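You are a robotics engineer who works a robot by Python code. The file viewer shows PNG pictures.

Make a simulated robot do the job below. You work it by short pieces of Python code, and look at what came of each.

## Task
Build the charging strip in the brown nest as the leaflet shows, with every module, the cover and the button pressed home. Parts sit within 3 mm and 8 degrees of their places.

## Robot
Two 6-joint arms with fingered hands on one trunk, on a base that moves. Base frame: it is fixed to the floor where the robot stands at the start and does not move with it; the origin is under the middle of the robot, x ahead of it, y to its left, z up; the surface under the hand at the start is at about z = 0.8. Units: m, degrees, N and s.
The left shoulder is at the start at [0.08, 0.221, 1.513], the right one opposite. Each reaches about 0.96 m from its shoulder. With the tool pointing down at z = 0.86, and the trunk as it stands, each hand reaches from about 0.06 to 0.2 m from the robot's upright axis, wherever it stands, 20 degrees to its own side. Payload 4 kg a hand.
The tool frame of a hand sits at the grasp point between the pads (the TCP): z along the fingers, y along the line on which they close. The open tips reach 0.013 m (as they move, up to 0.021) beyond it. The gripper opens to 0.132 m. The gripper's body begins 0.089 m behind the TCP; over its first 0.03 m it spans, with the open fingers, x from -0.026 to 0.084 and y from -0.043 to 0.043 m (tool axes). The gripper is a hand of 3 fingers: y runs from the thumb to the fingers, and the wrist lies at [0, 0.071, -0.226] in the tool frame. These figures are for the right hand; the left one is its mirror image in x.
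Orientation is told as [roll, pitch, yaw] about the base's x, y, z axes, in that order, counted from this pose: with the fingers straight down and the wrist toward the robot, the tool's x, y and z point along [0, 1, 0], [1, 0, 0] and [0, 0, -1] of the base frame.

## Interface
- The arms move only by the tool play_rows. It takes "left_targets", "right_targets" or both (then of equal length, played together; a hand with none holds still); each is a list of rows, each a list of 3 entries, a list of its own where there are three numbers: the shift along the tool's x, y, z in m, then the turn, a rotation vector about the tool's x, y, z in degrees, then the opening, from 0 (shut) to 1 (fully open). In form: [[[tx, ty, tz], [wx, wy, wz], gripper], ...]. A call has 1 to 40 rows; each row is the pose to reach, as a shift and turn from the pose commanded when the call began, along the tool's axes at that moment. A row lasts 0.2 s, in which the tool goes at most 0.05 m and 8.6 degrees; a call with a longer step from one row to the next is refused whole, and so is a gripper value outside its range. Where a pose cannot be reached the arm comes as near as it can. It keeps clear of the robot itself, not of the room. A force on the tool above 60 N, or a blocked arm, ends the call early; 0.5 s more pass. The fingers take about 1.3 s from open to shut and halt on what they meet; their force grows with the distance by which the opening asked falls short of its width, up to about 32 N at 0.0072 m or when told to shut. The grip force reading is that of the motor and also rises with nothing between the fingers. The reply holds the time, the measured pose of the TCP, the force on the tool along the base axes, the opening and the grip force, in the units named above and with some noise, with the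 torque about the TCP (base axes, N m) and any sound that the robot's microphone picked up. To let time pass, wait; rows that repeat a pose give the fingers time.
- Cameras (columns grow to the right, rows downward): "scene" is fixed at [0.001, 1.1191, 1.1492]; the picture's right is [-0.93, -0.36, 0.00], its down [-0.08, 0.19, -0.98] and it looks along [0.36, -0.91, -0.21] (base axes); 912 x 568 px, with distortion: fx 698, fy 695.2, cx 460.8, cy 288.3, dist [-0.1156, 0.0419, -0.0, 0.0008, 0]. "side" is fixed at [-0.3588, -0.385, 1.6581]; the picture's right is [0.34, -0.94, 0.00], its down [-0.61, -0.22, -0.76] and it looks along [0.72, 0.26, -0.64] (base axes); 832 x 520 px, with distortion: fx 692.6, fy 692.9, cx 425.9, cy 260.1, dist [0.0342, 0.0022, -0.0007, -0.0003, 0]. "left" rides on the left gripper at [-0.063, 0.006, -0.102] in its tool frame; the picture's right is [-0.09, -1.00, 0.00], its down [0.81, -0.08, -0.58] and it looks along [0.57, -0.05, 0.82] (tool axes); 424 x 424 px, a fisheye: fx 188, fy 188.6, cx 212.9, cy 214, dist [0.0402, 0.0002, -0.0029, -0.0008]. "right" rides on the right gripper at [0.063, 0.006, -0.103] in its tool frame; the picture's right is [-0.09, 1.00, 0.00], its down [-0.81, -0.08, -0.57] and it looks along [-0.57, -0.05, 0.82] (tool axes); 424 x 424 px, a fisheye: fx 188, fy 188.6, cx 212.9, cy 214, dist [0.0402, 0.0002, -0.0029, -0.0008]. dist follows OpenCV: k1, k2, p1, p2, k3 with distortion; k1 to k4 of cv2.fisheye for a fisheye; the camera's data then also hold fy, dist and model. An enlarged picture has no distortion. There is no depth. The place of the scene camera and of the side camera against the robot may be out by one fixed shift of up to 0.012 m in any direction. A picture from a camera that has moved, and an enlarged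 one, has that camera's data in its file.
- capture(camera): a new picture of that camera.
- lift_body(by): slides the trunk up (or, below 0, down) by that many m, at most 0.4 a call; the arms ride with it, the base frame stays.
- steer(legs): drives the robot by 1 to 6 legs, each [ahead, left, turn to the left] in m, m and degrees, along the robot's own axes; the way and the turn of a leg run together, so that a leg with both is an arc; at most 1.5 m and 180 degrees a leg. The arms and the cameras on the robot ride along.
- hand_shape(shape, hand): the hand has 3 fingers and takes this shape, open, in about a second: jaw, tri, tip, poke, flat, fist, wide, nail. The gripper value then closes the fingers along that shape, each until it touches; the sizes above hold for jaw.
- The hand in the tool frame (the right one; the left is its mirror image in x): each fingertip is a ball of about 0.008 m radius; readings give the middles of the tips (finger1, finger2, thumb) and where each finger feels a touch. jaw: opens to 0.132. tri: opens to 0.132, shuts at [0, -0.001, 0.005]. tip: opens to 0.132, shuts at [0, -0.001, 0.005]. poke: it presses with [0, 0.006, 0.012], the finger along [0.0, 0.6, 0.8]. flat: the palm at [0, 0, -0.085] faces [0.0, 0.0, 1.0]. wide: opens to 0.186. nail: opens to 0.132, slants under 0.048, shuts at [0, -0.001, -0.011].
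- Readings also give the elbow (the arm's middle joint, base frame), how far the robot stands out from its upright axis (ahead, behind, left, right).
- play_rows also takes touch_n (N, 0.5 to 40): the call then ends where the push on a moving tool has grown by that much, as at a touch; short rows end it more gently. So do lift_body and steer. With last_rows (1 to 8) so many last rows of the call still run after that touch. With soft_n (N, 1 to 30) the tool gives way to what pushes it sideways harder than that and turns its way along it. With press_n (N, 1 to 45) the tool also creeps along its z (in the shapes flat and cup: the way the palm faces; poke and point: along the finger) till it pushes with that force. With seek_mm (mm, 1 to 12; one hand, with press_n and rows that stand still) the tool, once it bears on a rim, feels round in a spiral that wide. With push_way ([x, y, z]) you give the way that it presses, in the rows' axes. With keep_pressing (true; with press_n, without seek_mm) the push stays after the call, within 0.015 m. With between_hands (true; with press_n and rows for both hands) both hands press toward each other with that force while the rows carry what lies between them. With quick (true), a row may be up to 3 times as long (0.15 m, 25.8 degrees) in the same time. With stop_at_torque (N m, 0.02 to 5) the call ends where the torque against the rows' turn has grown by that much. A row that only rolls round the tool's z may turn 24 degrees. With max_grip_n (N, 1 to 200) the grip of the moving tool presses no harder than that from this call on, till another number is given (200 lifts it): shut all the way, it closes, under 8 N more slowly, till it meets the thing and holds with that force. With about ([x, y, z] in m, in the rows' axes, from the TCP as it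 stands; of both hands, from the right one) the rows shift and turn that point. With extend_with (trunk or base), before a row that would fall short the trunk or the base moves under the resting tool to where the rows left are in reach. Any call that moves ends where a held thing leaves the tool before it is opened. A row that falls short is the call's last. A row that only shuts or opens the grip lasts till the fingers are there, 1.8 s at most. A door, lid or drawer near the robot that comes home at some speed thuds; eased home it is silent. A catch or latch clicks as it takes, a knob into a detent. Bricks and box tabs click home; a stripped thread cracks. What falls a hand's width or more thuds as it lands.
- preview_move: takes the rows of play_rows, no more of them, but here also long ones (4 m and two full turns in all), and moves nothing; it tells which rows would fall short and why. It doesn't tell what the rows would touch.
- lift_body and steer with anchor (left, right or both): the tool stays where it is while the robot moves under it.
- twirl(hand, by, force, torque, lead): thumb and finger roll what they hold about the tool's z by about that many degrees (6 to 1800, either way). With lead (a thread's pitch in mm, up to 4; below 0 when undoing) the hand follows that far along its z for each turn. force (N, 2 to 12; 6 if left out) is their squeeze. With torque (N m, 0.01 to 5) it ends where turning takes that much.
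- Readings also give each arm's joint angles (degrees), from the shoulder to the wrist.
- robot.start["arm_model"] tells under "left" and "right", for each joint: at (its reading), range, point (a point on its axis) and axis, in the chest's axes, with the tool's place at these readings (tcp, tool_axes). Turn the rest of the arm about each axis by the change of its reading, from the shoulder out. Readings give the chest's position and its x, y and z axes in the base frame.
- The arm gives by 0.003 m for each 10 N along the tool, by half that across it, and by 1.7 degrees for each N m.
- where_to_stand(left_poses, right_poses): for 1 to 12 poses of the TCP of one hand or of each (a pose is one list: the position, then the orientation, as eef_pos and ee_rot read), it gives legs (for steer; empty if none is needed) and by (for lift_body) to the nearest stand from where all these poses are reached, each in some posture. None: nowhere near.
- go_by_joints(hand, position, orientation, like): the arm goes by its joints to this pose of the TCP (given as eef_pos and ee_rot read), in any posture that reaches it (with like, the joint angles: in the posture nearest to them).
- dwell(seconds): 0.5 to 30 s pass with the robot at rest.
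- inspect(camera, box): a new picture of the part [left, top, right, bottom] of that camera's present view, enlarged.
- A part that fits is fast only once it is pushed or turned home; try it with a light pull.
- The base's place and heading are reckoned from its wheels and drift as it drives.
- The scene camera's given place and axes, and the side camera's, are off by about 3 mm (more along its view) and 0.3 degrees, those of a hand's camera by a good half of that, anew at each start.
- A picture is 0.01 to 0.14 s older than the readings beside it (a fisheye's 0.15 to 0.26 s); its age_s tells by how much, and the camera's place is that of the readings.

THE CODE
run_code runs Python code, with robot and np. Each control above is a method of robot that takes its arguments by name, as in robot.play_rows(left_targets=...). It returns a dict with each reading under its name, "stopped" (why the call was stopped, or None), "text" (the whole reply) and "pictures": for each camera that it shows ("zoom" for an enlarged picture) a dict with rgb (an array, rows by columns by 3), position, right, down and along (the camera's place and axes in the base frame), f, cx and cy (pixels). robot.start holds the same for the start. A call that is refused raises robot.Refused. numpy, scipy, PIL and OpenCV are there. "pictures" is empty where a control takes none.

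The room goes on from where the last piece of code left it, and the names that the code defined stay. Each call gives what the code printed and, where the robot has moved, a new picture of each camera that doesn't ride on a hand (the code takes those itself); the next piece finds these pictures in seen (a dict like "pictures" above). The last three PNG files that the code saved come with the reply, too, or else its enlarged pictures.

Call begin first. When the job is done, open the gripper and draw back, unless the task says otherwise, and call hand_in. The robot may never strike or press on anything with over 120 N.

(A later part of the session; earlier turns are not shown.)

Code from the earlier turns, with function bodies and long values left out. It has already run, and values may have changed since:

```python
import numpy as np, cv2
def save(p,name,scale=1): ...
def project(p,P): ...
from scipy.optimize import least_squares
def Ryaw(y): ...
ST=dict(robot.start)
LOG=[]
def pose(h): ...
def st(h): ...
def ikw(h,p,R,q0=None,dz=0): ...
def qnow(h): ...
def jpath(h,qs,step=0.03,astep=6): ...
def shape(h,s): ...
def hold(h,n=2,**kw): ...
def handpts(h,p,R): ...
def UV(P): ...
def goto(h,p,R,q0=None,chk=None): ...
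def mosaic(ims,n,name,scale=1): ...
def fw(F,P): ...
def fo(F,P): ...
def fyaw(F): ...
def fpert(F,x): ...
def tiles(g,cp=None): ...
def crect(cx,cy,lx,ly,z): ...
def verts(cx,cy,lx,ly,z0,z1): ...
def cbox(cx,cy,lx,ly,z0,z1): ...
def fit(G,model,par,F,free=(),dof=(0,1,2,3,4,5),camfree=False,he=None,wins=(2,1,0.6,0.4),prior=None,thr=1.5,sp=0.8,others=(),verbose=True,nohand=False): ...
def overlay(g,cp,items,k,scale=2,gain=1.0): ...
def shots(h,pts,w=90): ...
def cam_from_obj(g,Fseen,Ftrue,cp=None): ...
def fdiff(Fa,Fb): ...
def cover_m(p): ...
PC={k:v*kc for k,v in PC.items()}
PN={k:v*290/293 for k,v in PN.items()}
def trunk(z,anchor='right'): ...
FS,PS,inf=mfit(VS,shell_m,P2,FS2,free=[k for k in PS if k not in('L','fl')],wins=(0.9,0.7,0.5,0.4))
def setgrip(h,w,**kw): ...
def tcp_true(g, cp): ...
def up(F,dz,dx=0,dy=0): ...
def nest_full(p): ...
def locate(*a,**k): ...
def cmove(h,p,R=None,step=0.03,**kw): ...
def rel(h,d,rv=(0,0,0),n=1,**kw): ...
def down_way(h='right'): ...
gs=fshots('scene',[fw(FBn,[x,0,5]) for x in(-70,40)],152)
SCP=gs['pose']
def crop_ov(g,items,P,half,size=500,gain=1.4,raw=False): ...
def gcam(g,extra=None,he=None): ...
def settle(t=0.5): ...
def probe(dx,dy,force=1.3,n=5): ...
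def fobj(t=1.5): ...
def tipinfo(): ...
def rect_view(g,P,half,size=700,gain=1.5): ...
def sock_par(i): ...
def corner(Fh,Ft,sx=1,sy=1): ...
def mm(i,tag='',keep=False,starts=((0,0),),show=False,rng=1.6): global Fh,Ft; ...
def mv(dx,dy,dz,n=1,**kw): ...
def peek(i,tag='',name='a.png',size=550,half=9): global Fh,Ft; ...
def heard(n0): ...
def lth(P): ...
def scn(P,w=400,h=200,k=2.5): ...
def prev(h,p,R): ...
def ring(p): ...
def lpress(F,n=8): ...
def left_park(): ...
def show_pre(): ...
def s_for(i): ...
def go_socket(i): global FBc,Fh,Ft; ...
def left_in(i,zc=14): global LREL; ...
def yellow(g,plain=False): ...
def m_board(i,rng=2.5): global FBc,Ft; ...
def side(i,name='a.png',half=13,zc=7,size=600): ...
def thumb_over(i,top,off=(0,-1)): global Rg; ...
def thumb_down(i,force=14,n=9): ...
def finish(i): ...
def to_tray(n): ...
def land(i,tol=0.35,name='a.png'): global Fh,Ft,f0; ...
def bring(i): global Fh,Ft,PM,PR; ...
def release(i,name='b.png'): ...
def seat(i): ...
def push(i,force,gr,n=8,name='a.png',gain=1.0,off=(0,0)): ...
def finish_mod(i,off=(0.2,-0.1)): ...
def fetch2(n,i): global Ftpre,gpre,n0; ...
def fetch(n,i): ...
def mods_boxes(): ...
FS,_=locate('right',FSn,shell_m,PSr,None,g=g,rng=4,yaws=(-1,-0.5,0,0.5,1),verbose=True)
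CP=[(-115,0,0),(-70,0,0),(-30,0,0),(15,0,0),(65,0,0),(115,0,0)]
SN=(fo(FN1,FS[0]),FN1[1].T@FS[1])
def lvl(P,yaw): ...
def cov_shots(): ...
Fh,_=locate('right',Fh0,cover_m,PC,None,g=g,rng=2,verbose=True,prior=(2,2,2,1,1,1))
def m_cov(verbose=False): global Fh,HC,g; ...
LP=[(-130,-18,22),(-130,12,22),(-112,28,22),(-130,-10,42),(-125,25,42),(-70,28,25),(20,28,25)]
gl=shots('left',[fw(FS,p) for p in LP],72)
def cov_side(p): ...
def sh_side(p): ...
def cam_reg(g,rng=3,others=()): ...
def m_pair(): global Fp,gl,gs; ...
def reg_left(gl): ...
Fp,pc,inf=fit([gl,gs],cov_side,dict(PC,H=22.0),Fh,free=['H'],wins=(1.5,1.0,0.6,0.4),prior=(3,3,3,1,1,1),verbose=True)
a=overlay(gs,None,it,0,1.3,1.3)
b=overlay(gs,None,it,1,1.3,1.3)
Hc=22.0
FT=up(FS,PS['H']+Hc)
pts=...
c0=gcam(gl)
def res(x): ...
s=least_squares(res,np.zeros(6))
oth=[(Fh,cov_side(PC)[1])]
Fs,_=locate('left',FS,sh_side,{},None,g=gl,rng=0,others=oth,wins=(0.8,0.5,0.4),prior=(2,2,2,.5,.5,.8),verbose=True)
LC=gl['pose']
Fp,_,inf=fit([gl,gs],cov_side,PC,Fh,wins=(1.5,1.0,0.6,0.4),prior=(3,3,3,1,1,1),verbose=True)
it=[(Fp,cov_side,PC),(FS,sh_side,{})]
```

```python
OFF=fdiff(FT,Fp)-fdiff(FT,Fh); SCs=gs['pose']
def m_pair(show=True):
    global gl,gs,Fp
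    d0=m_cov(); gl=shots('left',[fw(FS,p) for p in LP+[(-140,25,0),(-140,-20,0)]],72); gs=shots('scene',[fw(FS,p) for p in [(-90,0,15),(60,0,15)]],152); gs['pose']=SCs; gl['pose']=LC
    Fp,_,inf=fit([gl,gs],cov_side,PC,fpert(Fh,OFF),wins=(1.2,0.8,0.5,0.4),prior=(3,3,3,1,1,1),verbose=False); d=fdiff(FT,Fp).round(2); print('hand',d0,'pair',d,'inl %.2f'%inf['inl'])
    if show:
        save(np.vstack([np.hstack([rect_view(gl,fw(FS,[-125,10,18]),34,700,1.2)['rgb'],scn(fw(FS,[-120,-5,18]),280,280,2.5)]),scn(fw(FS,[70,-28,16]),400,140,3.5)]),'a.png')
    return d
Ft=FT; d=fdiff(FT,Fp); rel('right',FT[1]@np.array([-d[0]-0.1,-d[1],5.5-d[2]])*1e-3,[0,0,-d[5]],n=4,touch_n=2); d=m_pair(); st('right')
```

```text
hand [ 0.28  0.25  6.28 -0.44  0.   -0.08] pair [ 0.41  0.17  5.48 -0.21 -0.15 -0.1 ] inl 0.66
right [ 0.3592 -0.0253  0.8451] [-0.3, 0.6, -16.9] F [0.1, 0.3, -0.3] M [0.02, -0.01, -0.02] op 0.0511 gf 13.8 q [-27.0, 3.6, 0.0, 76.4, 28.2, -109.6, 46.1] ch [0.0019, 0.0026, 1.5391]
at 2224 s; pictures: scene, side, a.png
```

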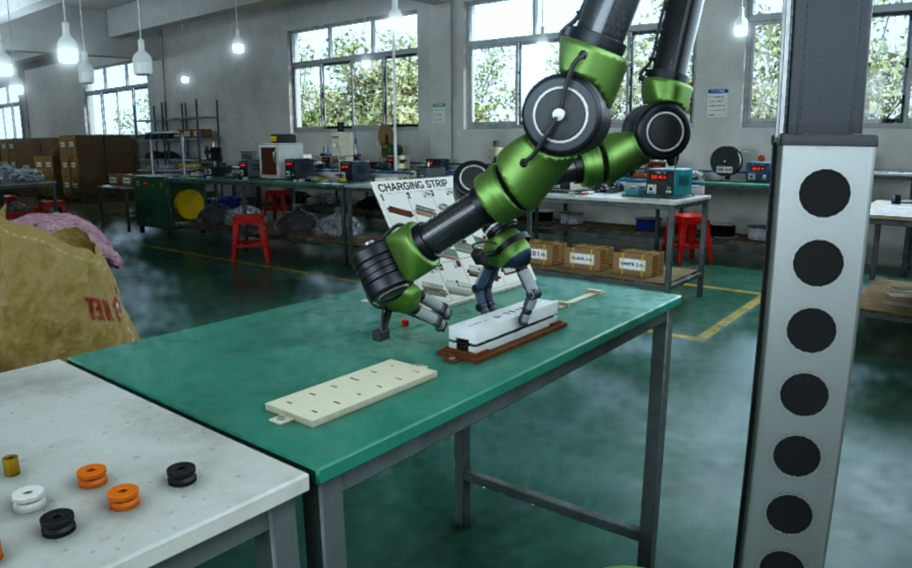

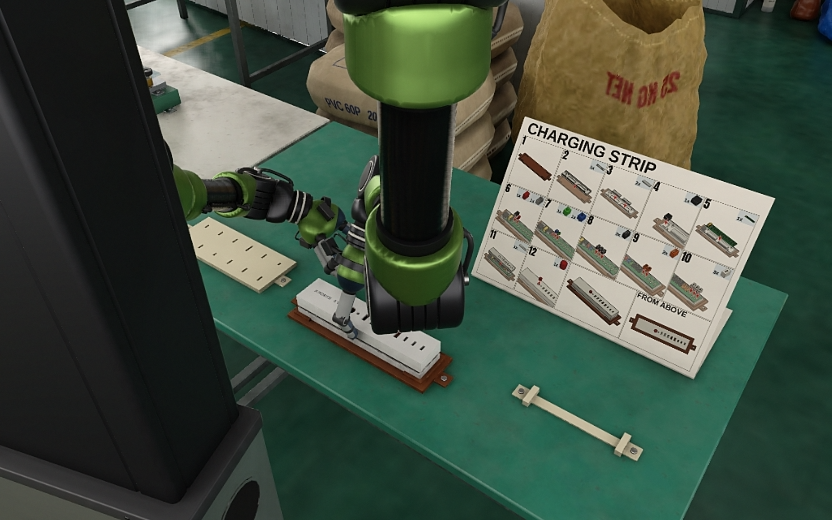

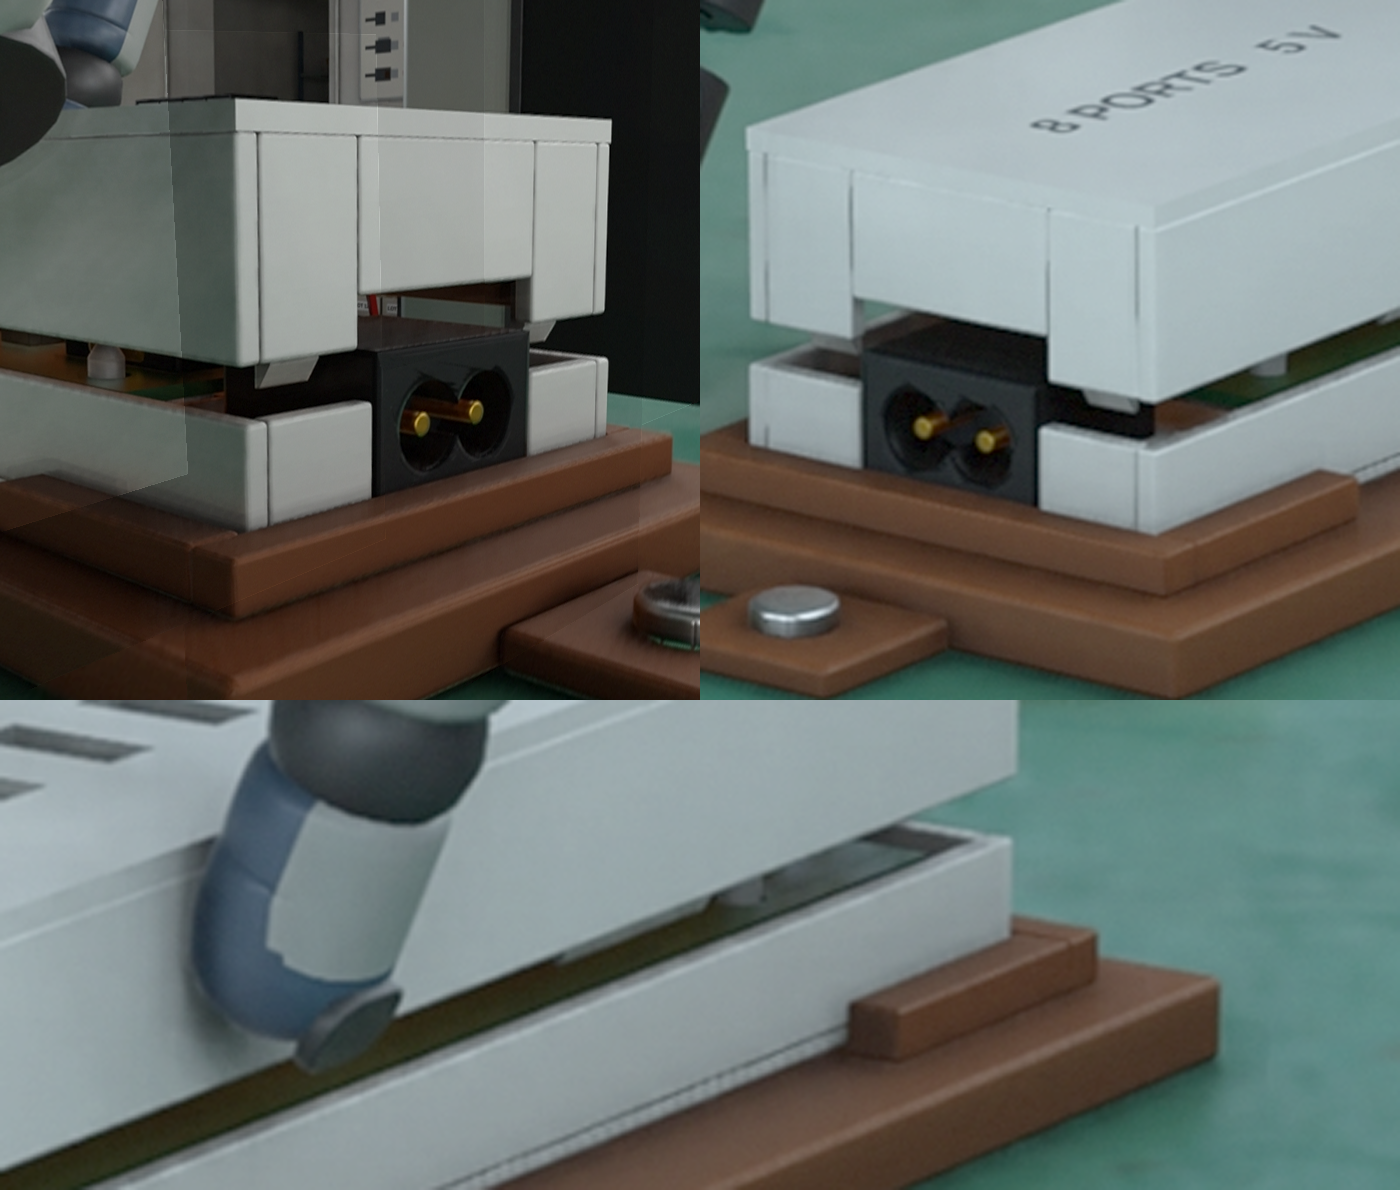

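```python
n0=len(LOG); r=mv(-0.5,0,-6.0,n=8,touch_n=2.5); st('right'); d=m_pair(False)
probe(-d[0]*0.7,-d[1]*0.7,force=6,n=6); print(fobj(0.8),heard(n0)); d=m_pair(); tipinfo()
```

```text
right [ 0.3595 -0.025   0.8399] [-0.3, 0.6, -16.9] F [0.1, -0.2, 0.9] M [-0.01, -0.03, -0.02] op 0.0511 gf 14.3 q [-27.1, 3.9, 0.0, 75.1, 28.0, -108.6, 45.7] ch [0.0016, 0.0026, 1.5392]
hand [-0.07  0.64  0.87 -0.11  0.02 -0.13] pair [ 1.05  0.24 -0.    0.18 -0.04 -0.03] inl 0.56
  >> heard: snap
[ 2.01 -0.55  7.33] ['snap']
hand [-1.33 -0.25  0.42 -0.12  0.15 -0.2 ] pair [-0.22 -0.12  0.25  0.31 -0.13 -0.12] inl 0.48
   op 0.0513 gf 13.8 [[12.3, 34.0, 4.6], [-12.1, 34.3, 4.8], [-0.1, -34.8, 3.7]] [[0.011, 0.0279, 0.0044], [-0.012, 0.0282, 0.0039], [-0.0003, -0.0274, 0.0038]] [-1.11, -1.53, 6.99]
at 2230 s; pictures: scene, side, a.png
```

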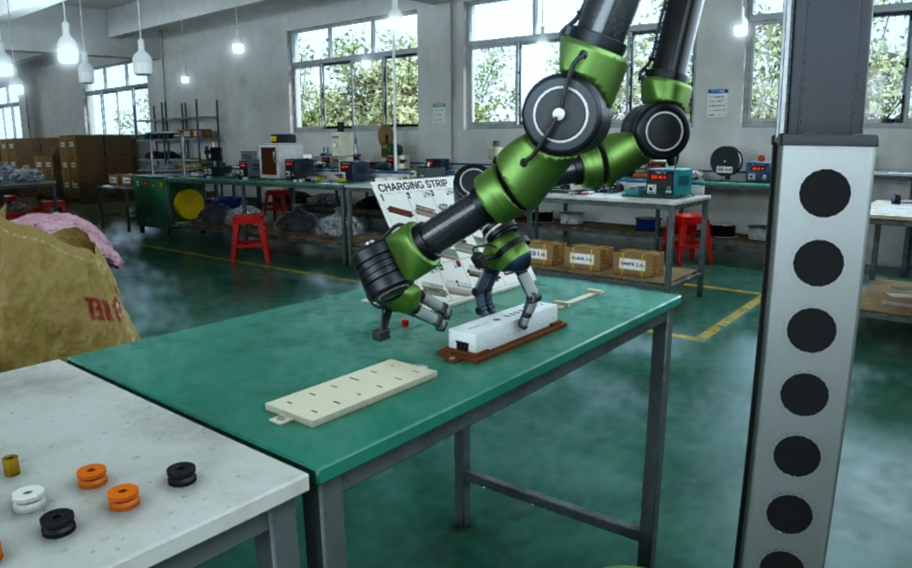

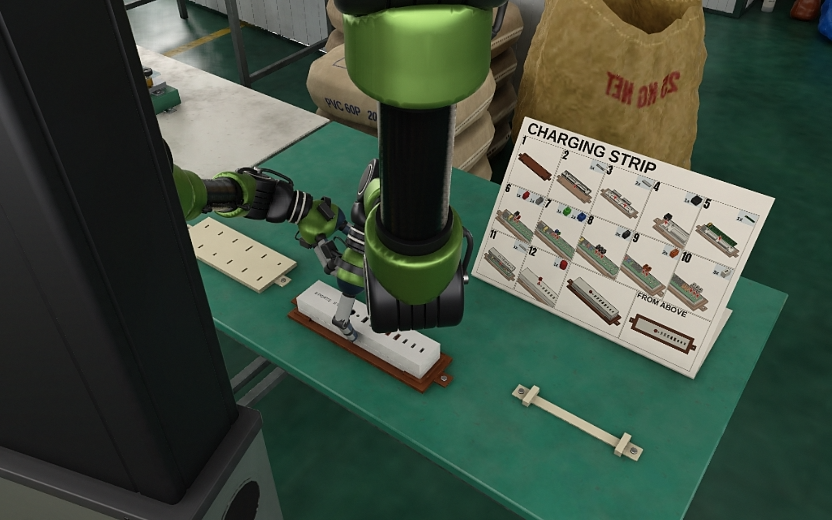

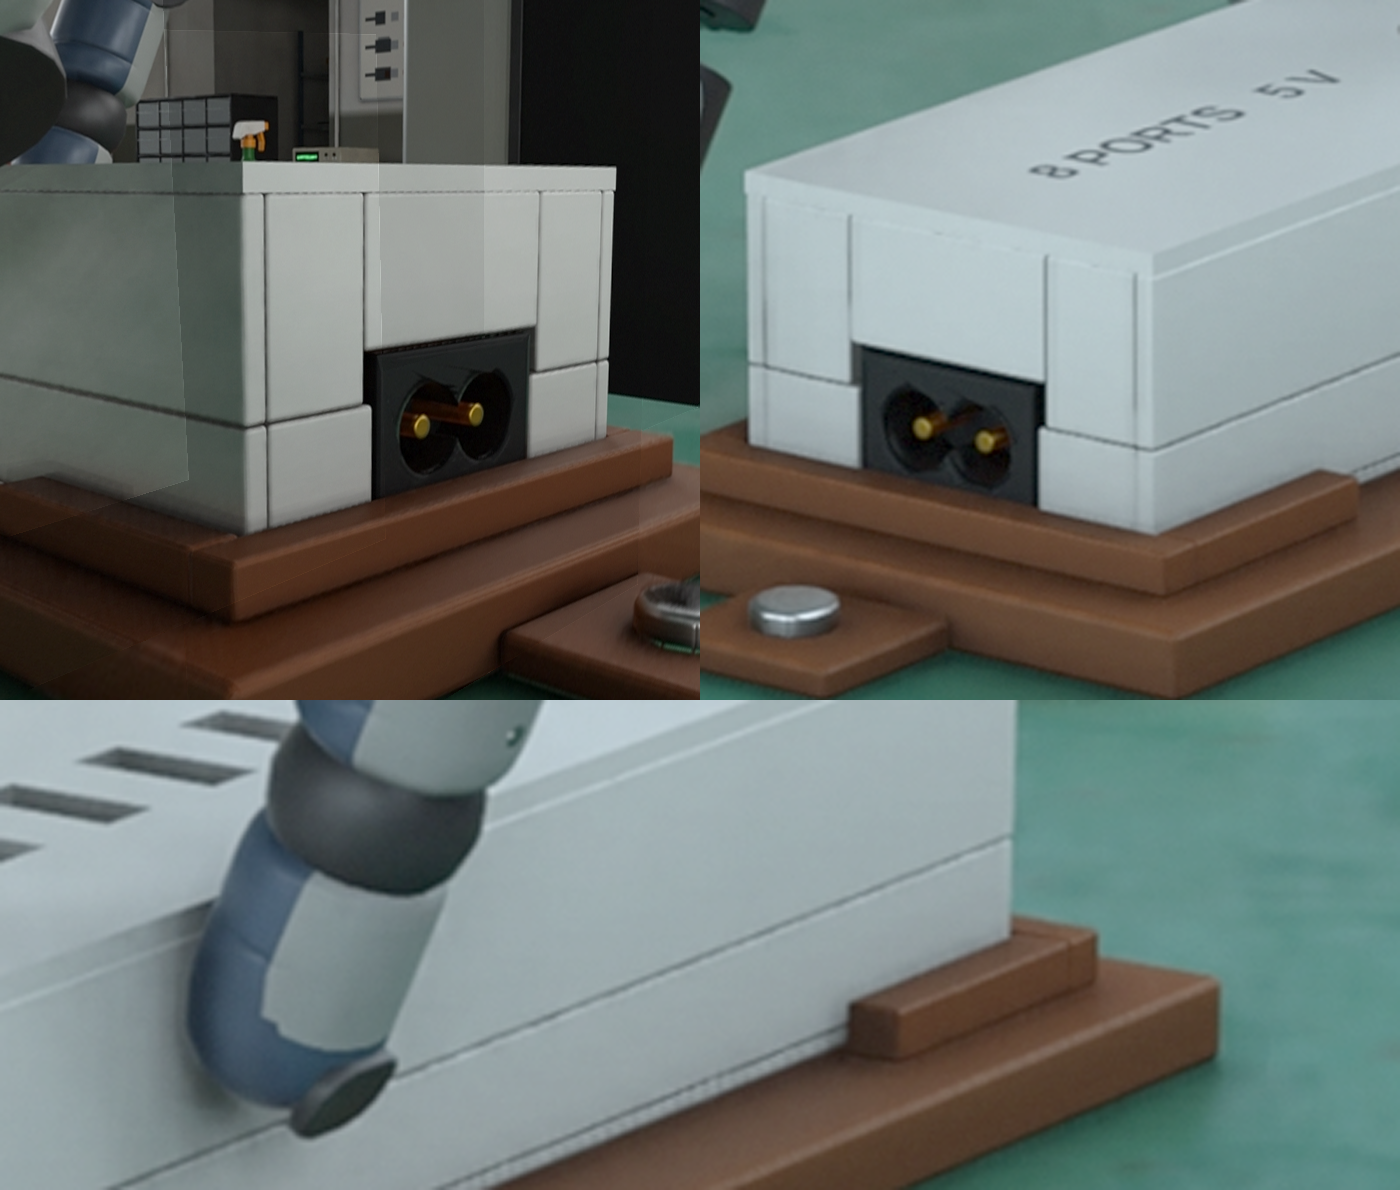

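```python
mv(0.3,0,1.8,n=2); hold('right',3,max_grip_n=4); setgrip('right',0.068,max_grip_n=200); rel('right',[0,0,0.028],n=3); setgrip('right',0.022); tipinfo()
left_park(); trunk(1.587); st('right')
FCs,g=locate('right',FT,cover_m,PC,CP[1:],w=85,rng=3,verbose=True); print(fdiff(FT,FCs).round(2)); Rg=Ryaw(fyaw(FCs))
pt,Rt=tcp_true(g,gcam(g)); print(fo(FCs,pt).round(1))
save(np.hstack([cv2.resize(g['f']['rgb'],(720,720)),scn(fw(FT,[0,0,0]),360,360,2)]),'a.png'); save(crop_ov(g,[],fw(FCs,[-26,0,0]),16,800,1.8,raw=True) if False else rect_view(g,fw(FCs,[-26,0,0]),18,800,1.8)['rgb'],'b.png')
```

```text
op 0.0225 gf 0.1 [[11.4, 18.1, 5.3], [-11.9, 18.5, 4.9], [0.1, -19.9, 3.9]] None [-0.01, -0.36, 0.21]
right [ 0.3605 -0.0223  0.8663] [-0.4, 0.6, -17.0] F [-0.2, -0.4, -0.3] M [-0.02, 0.03, 0.01] op 0.0225 gf 0.0 q [-27.2, 5.4, 0.0, 69.9, 27.6, -105.2, 43.9] ch [0.0008, 0.0031, 1.5852]
  loc n=482 med=0.029 inl=0.97 moved [-0.14  0.65  0.21  0.02  0.13 -0.19] sd [0.1  0.03 0.16 0.18 0.06 0.03]
[-0.14  0.65  0.21  0.02  0.13 -0.19]
[-1.8 -1.  21. ]
at 2248 s; pictures: scene, side, a.png, b.png
```

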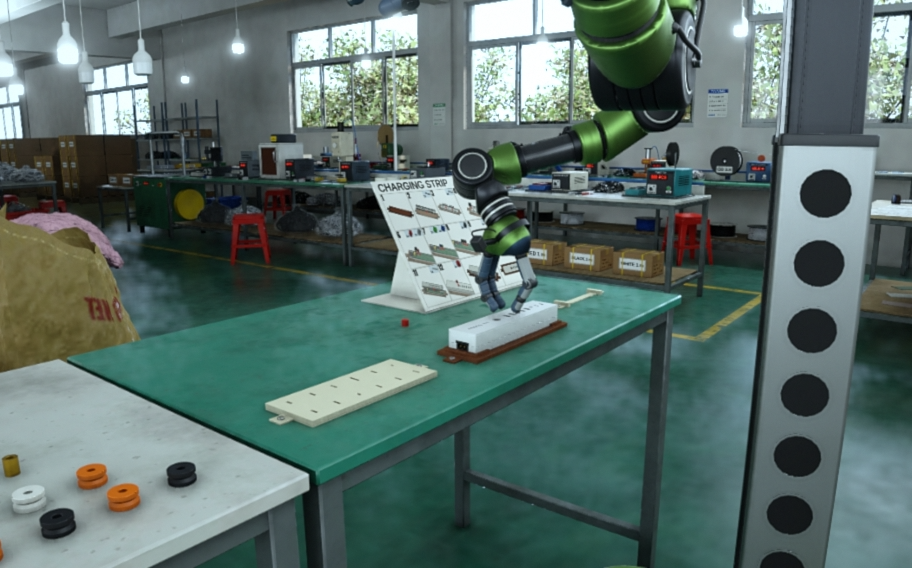

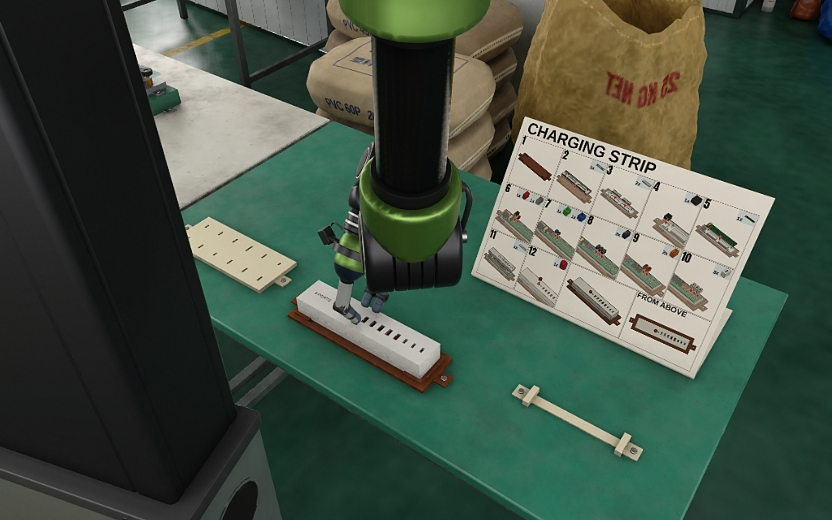

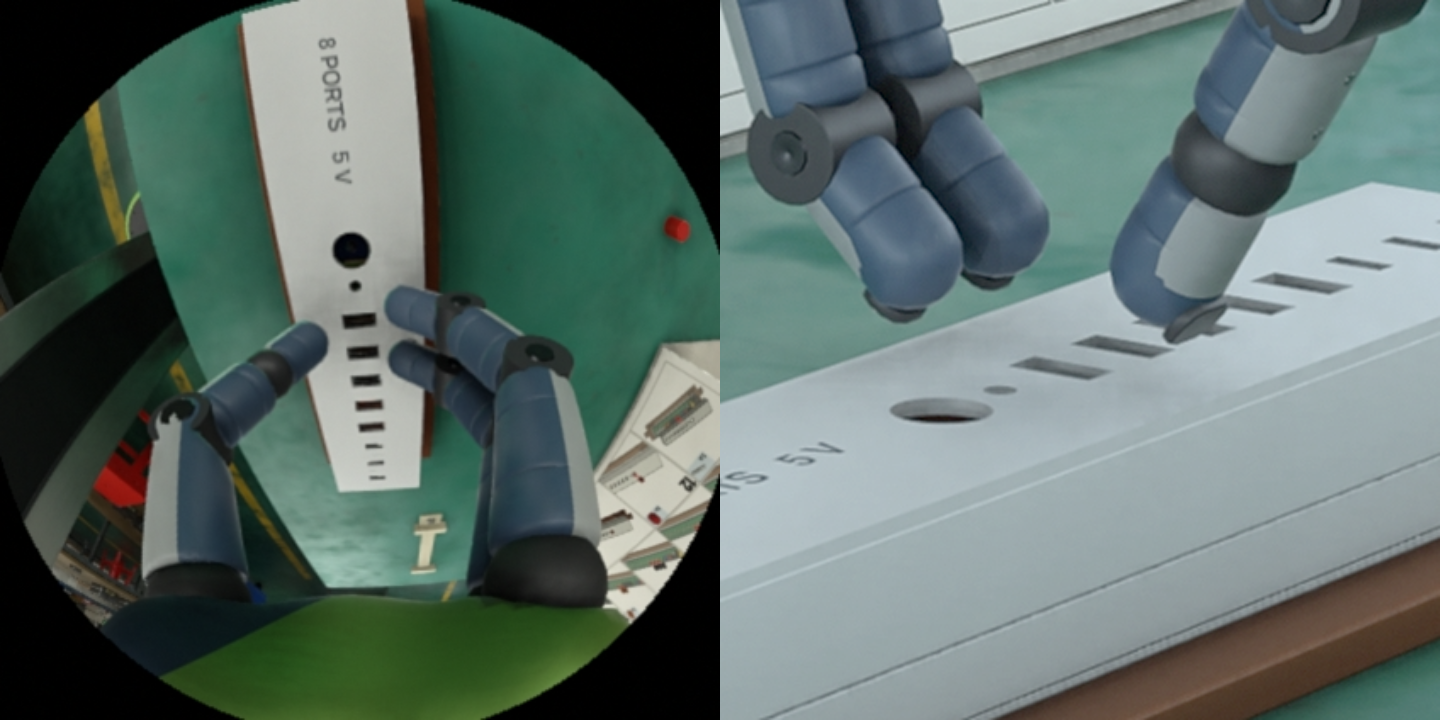

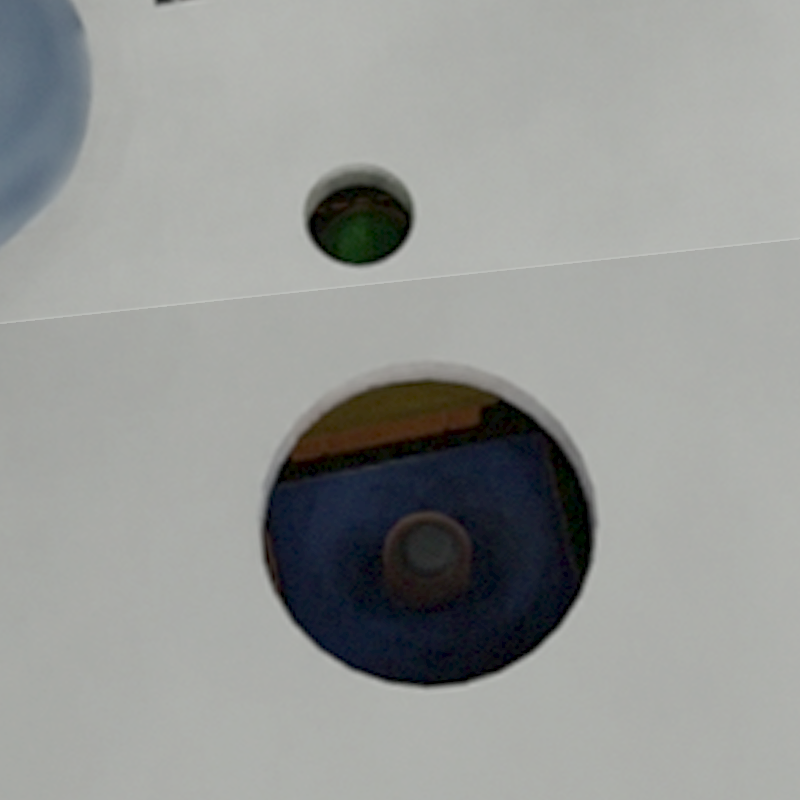

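```python
setgrip('right',0.016); n0=len(LOG)
for x in (20,95,-95):
    cmove('right',fw(FCs,[x,0,21]),Rg,step=0.025); rel('right',[0,0,-0.011],n=8,touch_n=2); z0=ST['right_eef_pos'][2]
    hold('right',8,press_n=20,push_way=down_way()); print(x,'touch z %.1f sank %.1f'%((z0-FCs[0][2])*1e3,(z0-ST['right_eef_pos'][2])*1e3),ST['right_force'],heard(n0))
    p,R=pose('right'); cmove('right',np.r_[p[:2],FCs[0][2]+0.022],Rg,step=0.008)
cmove('right',fw(FCs,[-20,60,30]),Rg); setgrip('right',0.05)
save(scn(fw(FT,[0,0,-15]),760,380,2),'a.png')
B0=np.array([0.575,-0.04,0.808]); g=shots('right',[B0],40); save(rect_view(g,B0,22,700,1.5)['rgb'],'b.png'); save(scn(B0,120,120,6),'c.png')
```

```text
STOPPED: stopped in row 7 (right hand): the force on the tool changed by as much as was asked; the commanded pose now lies on the row's line, as far along as the tool go
20 touch z 14.0 sank 0.4 [-2.0, -5.0, 21.5] []
STOPPED: stopped in row 8 (right hand): the force on the tool changed by as much as was asked; the commanded pose now lies on the row's line, as far along as the tool go
95 touch z 13.6 sank 2.3 [1.2, -3.4, 22.8] []
STOPPED: stopped in row 8 (right hand): the force on the tool changed by as much as was asked; the commanded pose now lies on the row's line, as far along as the tool go
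-95 touch z 13.8 sank 0.3 [-1.2, -5.3, 19.1] []
at 2273 s; pictures: scene, side, a.png, b.png, c.png
```

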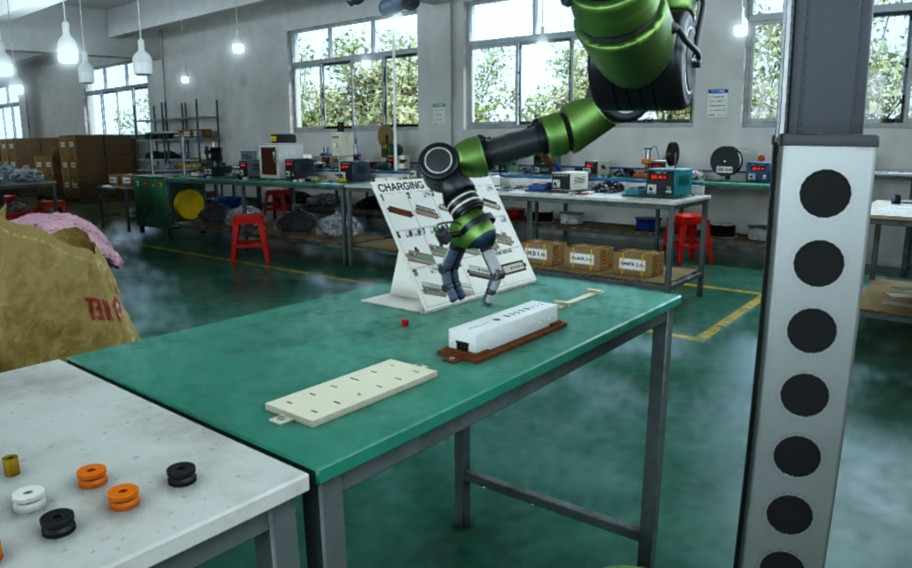

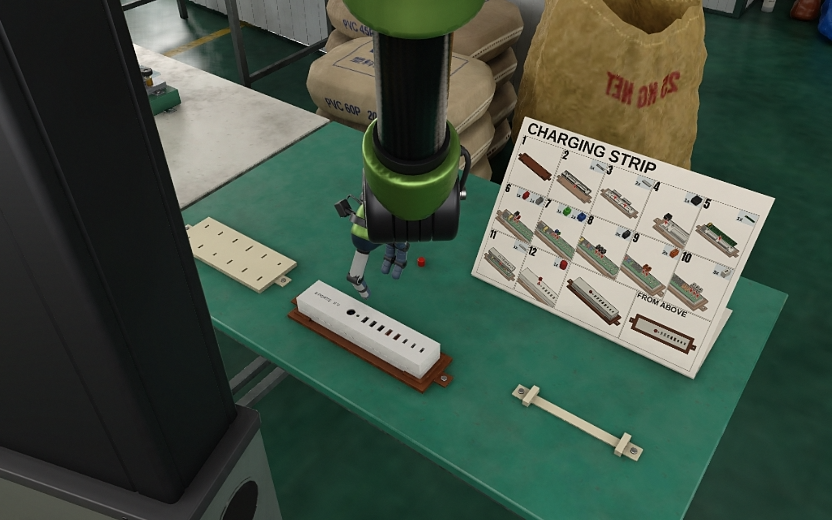

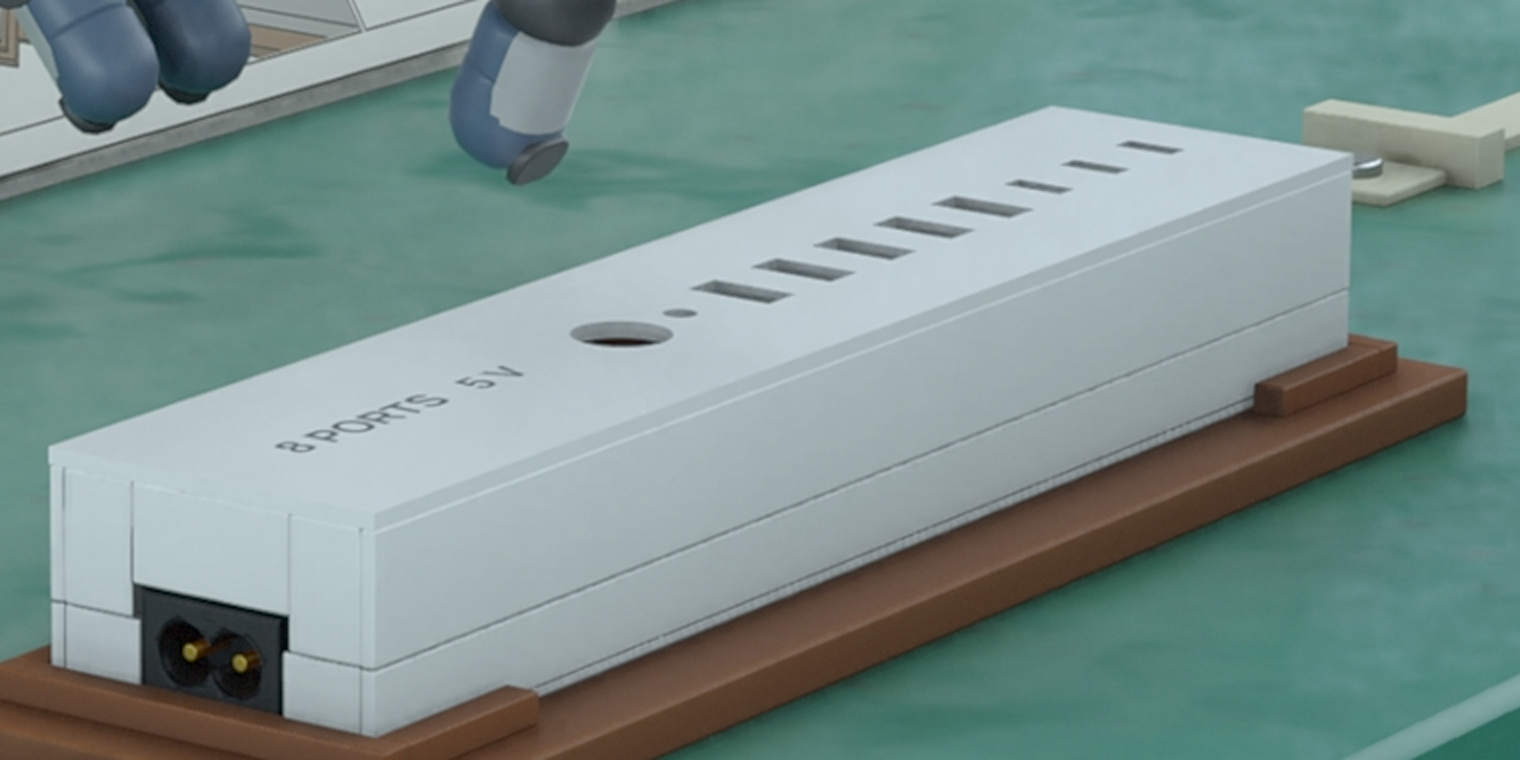

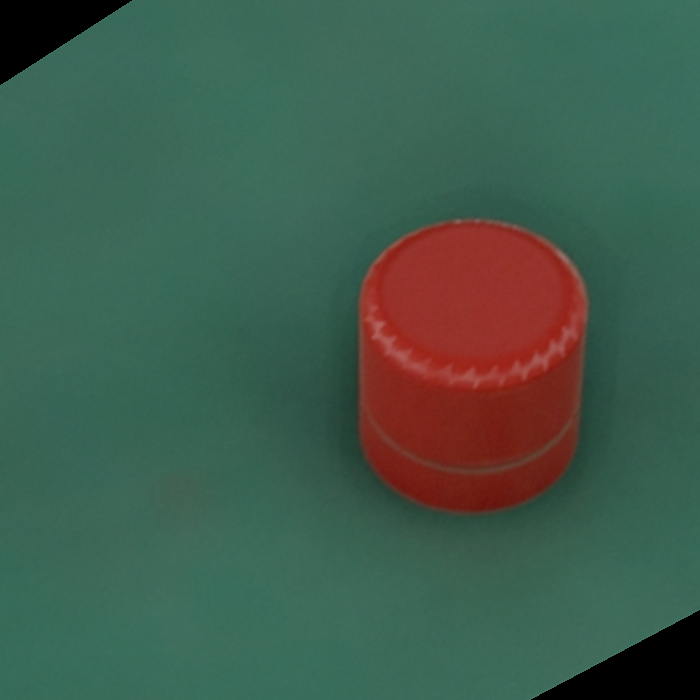

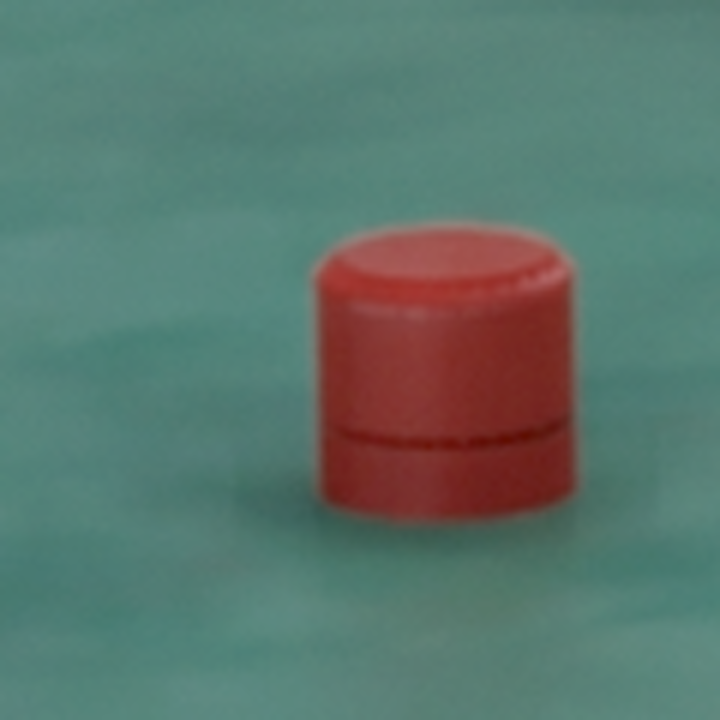

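```python
cmove('right',fw(FCs,[-20,115,25]),Rg); ims=[]
for s in ('tri','tip','nail'):
    shape('right',s)
    for w in (0.024,0.012):
        setgrip('right',w); print(s,w,end=' '); tipinfo()
    p,R=pose('right'); g=shots('right',[p],130); ims.append(np.vstack([cv2.resize(g['z'][0]['rgb'],(480,480)),scn(p+[0,0,0.01],240,240,2)]))
shape('right','jaw'); setgrip('right',0.03); save(np.hstack(ims),'a.png')
```

```text
tri 0.024    op 0.0244 gf 0.1 [[12.0, 19.3, 4.9], [-11.5, 18.6, 4.9], [-0.3, -20.5, 3.7]] None [-0.2, -0.05, 0.09]
tri 0.012    op 0.0113 gf 0.0 [[12.6, 13.8, 5.1], [-11.7, 13.6, 4.4], [0.4, -15.3, 4.4]] None [0.0, 0.29, 0.13]
tip 0.024    op 0.0231 gf 0.1 [[12.0, 19.0, 5.2], [-10.9, 20.1, 5.1], [0.4, -20.7, 4.1]] None [-0.08, 0.4, -0.09]
tip 0.012    op 0.0119 gf 0.0 [[11.4, 14.4, 4.7], [-11.7, 14.4, 5.3], [0.1, -14.6, 4.1]] None [0.15, -0.05, 0.0]
nail 0.024    op 0.0237 gf 0.1 [[11.8, 19.6, -10.6], [-12.3, 20.3, -10.9], [-0.5, -20.4, -12.4]] None [0.1, -0.08, 0.06]
nail 0.012    op 0.0124 gf 0.1 [[11.7, 14.1, -10.8], [-12.7, 14.5, -10.2], [-0.1, -15.4, -11.8]] None [0.24, -0.07, 0.07]
at 2295 s; pictures: scene, side, a.png
```

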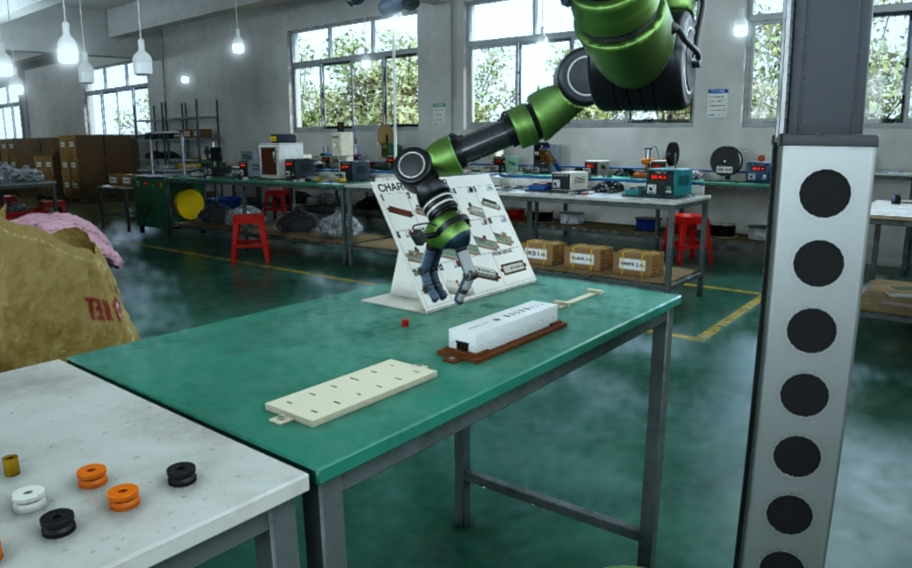

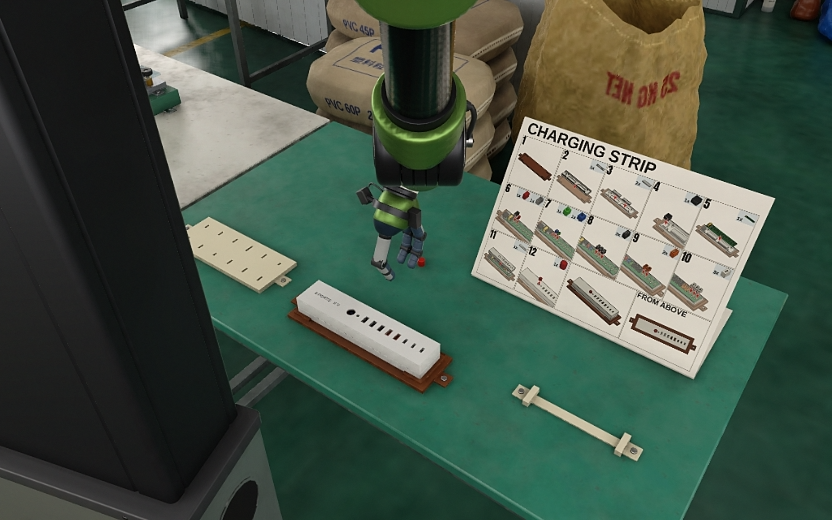

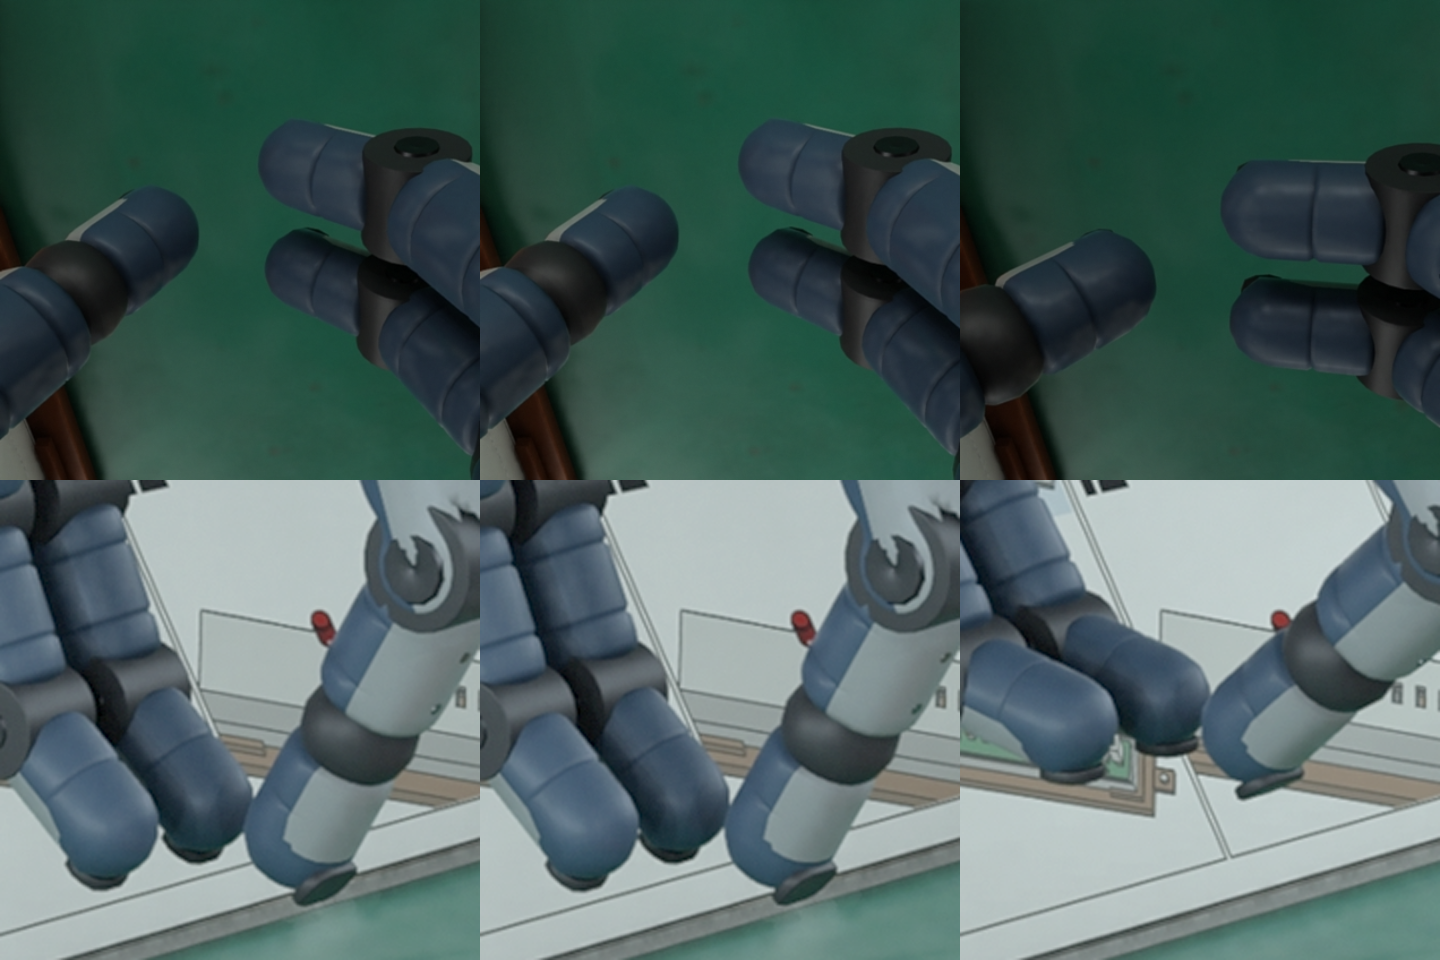

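```python
print(s_for(2))
Hh=fw(FCs,[PC['bx'],0,8]); print(Hh)
for dz in (-0.21,-0.16):
  for yaw in (164,184,140):
    for nm,P in (('btn',B0),('btn+70',B0+[0,0,0.07]),('hole',Hh),('hole+30',Hh+[0,0,0.03])):
        q,e=ikw('right',P,Ryaw(yaw),np.array([-45,0,0,110,-30,-80,-125.]),dz=dz); print(dz,yaw,nm,q.round(0),round(e,4))
for dz in (-0.1,-0.14,-0.18):
    for nm,P in (('btn',B0),('btn+50',B0+[0,0,0.05])):
        q,e=ikw('right',P,Rg,qnow('right'),dz=dz); print(dz,-16,nm,q.round(0),round(e,4))
```

```text
0.04252475613561018
[0.3694 0.0066 0.8533]
-0.21 164 btn [ -25.   15.    0.   83.  -27.  -68. -136.] 0.0
-0.21 164 btn+70 [ -25.   16.    0.   93.  -25.  -78. -141.] 0.0
-0.21 164 hole [ -48.   -6.    0.  116.  -35.  -89. -123.] 0.0
-0.21 164 hole+30 [ -48.   -5.    0.  119.  -35.  -93. -126.] 0.0
-0.21 184 btn [ -23.   13.    0.   86.  -13.  -61. -159.] 0.0
-0.21 184 btn+70 [ -23.   14.    0.   96.  -12.  -72. -162.] 0.0
-0.21 184 hole [ -45.   -9.    0.  118.  -25.  -78. -141.] 0.0
-0.21 184 hole+30 [ -45.   -7.    0.  122.  -25.  -83. -144.] 0.0
-0.21 140 btn [ -27.   19.    0.   78.  -37.  -80. -112.] 0.0
-0.21 140 btn+70 [ -27.   20.    0.   88.  -36.  -89. -119.] 0.0
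-0.21 140 hole [ -49.   -2.    0.  111.  -41. -104. -104.] 0.0
-0.21 140 hole+30 [ -49.   -0.    0.  115.  -42. -108. -108.] 0.0
-0.16 164 btn [ -25.   15.    0.   74.  -29.  -60. -131.] 0.0
-0.16 164 btn+70 [ -25.   15.    0.   86.  -26.  -71. -137.] 0.0
-0.16 164 hole [ -48.   -7.    0.  108.  -35.  -82. -118.] 0.0
-0.16 164 hole+30 [ -48.   -6.    0.  113.  -35.  -86. -121.] 0.0
-0.16 184 btn [ -23.   13.    0.   77.  -15.  -53. -157.] 0.0
-0.16 184 btn+70 [ -23.   13.    0.   89.  -13.  -64. -160.] 0.0
-0.16 184 hole [ -45.  -10.    0.  111.  -26.  -71. -137.] 0.0
-0.16 184 hole+30 [ -45.   -9.    0.  116.  -26.  -75. -140.] 0.0
-0.16 140 btn [ -27.   19.    0.   69.  -38.  -74. -107.] 0.0
-0.16 140 btn+70 [ -27.   19.    0.   81.  -36.  -83. -114.] 0.0
-0.16 140 hole [-49.  -3.   0. 104. -40. -98. -98.] 0.0
-0.16 140 hole+30 [ -49.   -2.    0.  108.  -41. -101. -102.] 0.0
-0.1 -16 btn [-16.  46.   0.  12.  20. -92.  27.] 0.0184
-0.1 -16 btn+50 [ -16.   42.    0.   28.   21. -105.   31.] 0.0
-0.14 -16 btn [-16.  46.   0.  18.  20. -99.  29.] 0.0
-0.14 -16 btn+50 [ -16.   37.    0.   44.   22. -115.   36.] 0.0008
-0.18 -16 btn [ -16.   38.    0.   41.   22. -113.   35.] 0.0
-0.18 -16 btn+50 [ -16.   43.    0.   38.   23. -115.   37.] 0.0281
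at 2295 s; pictures: none, as the robot has not moved
```

```python
Rb=Ryaw(163.3); cmove('right',fw(FCs,[-40,50,50]),Rg)
Pt=np.array([0.40,0.0,1.13]); q,e=ikw('right',Pt,Rb,np.array([-45,0,0,120,-30,-95,-130.])); print(q.round(0),e)
Pp,Q=jpath('right',[q]); zs=[(round(handpts('right',a,b)[:,2].min(),3), round(max(UV(x)[0] for x in handpts('right',a,b)),2)) for a,b in Pp]; print(min(z[0] for z in zs),max(z[1] for z in zs))
assert min(z[0] for z in zs)>0.868 and max(z[1] for z in zs)<0.58
goto('right',Pt,Rb,q); trunk(1.374,None); st('right')
B1=B0+np.array([0.0,-0.008,0]); cmove('right',B1+[0,0,0.05],Rb); setgrip('right',0.022); settle(0.6); st('right')
g=shots('right',[B1],60); save(np.hstack([cv2.resize(g['f']['rgb'],(700,700)),cv2.resize(g['z'][0]['rgb'],(700,700))]),'a.png')
```

```text
[ -43.    0.    0.  121.  -34.  -97. -132.] 3.037941184049767e-10
0.881 0.53
right [0.4007 0.0005 0.9182] [0.1, -0.3, 163.1] F [0.3, 0.0, 0.3] M [0.01, -0.02, -0.01] op 0.0297 gf 0.0 q [-43.4, 0.0, 0.0, 121.3, -33.9, -97.1, -131.9] ch [-0.0001, 0.005, 1.3749]
right [ 0.5758 -0.0493  0.8594] [0.0, -0.4, 163.1] F [-0.2, 0.3, -0.2] M [0.0, -0.02, -0.02] op 0.0219 gf 0.2 q [-24.3, 14.7, 0.0, 92.4, -25.4, -76.2, -140.0] ch [0.0009, 0.0036, 1.3759]
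at 2310 s; pictures: scene, side, a.png
```

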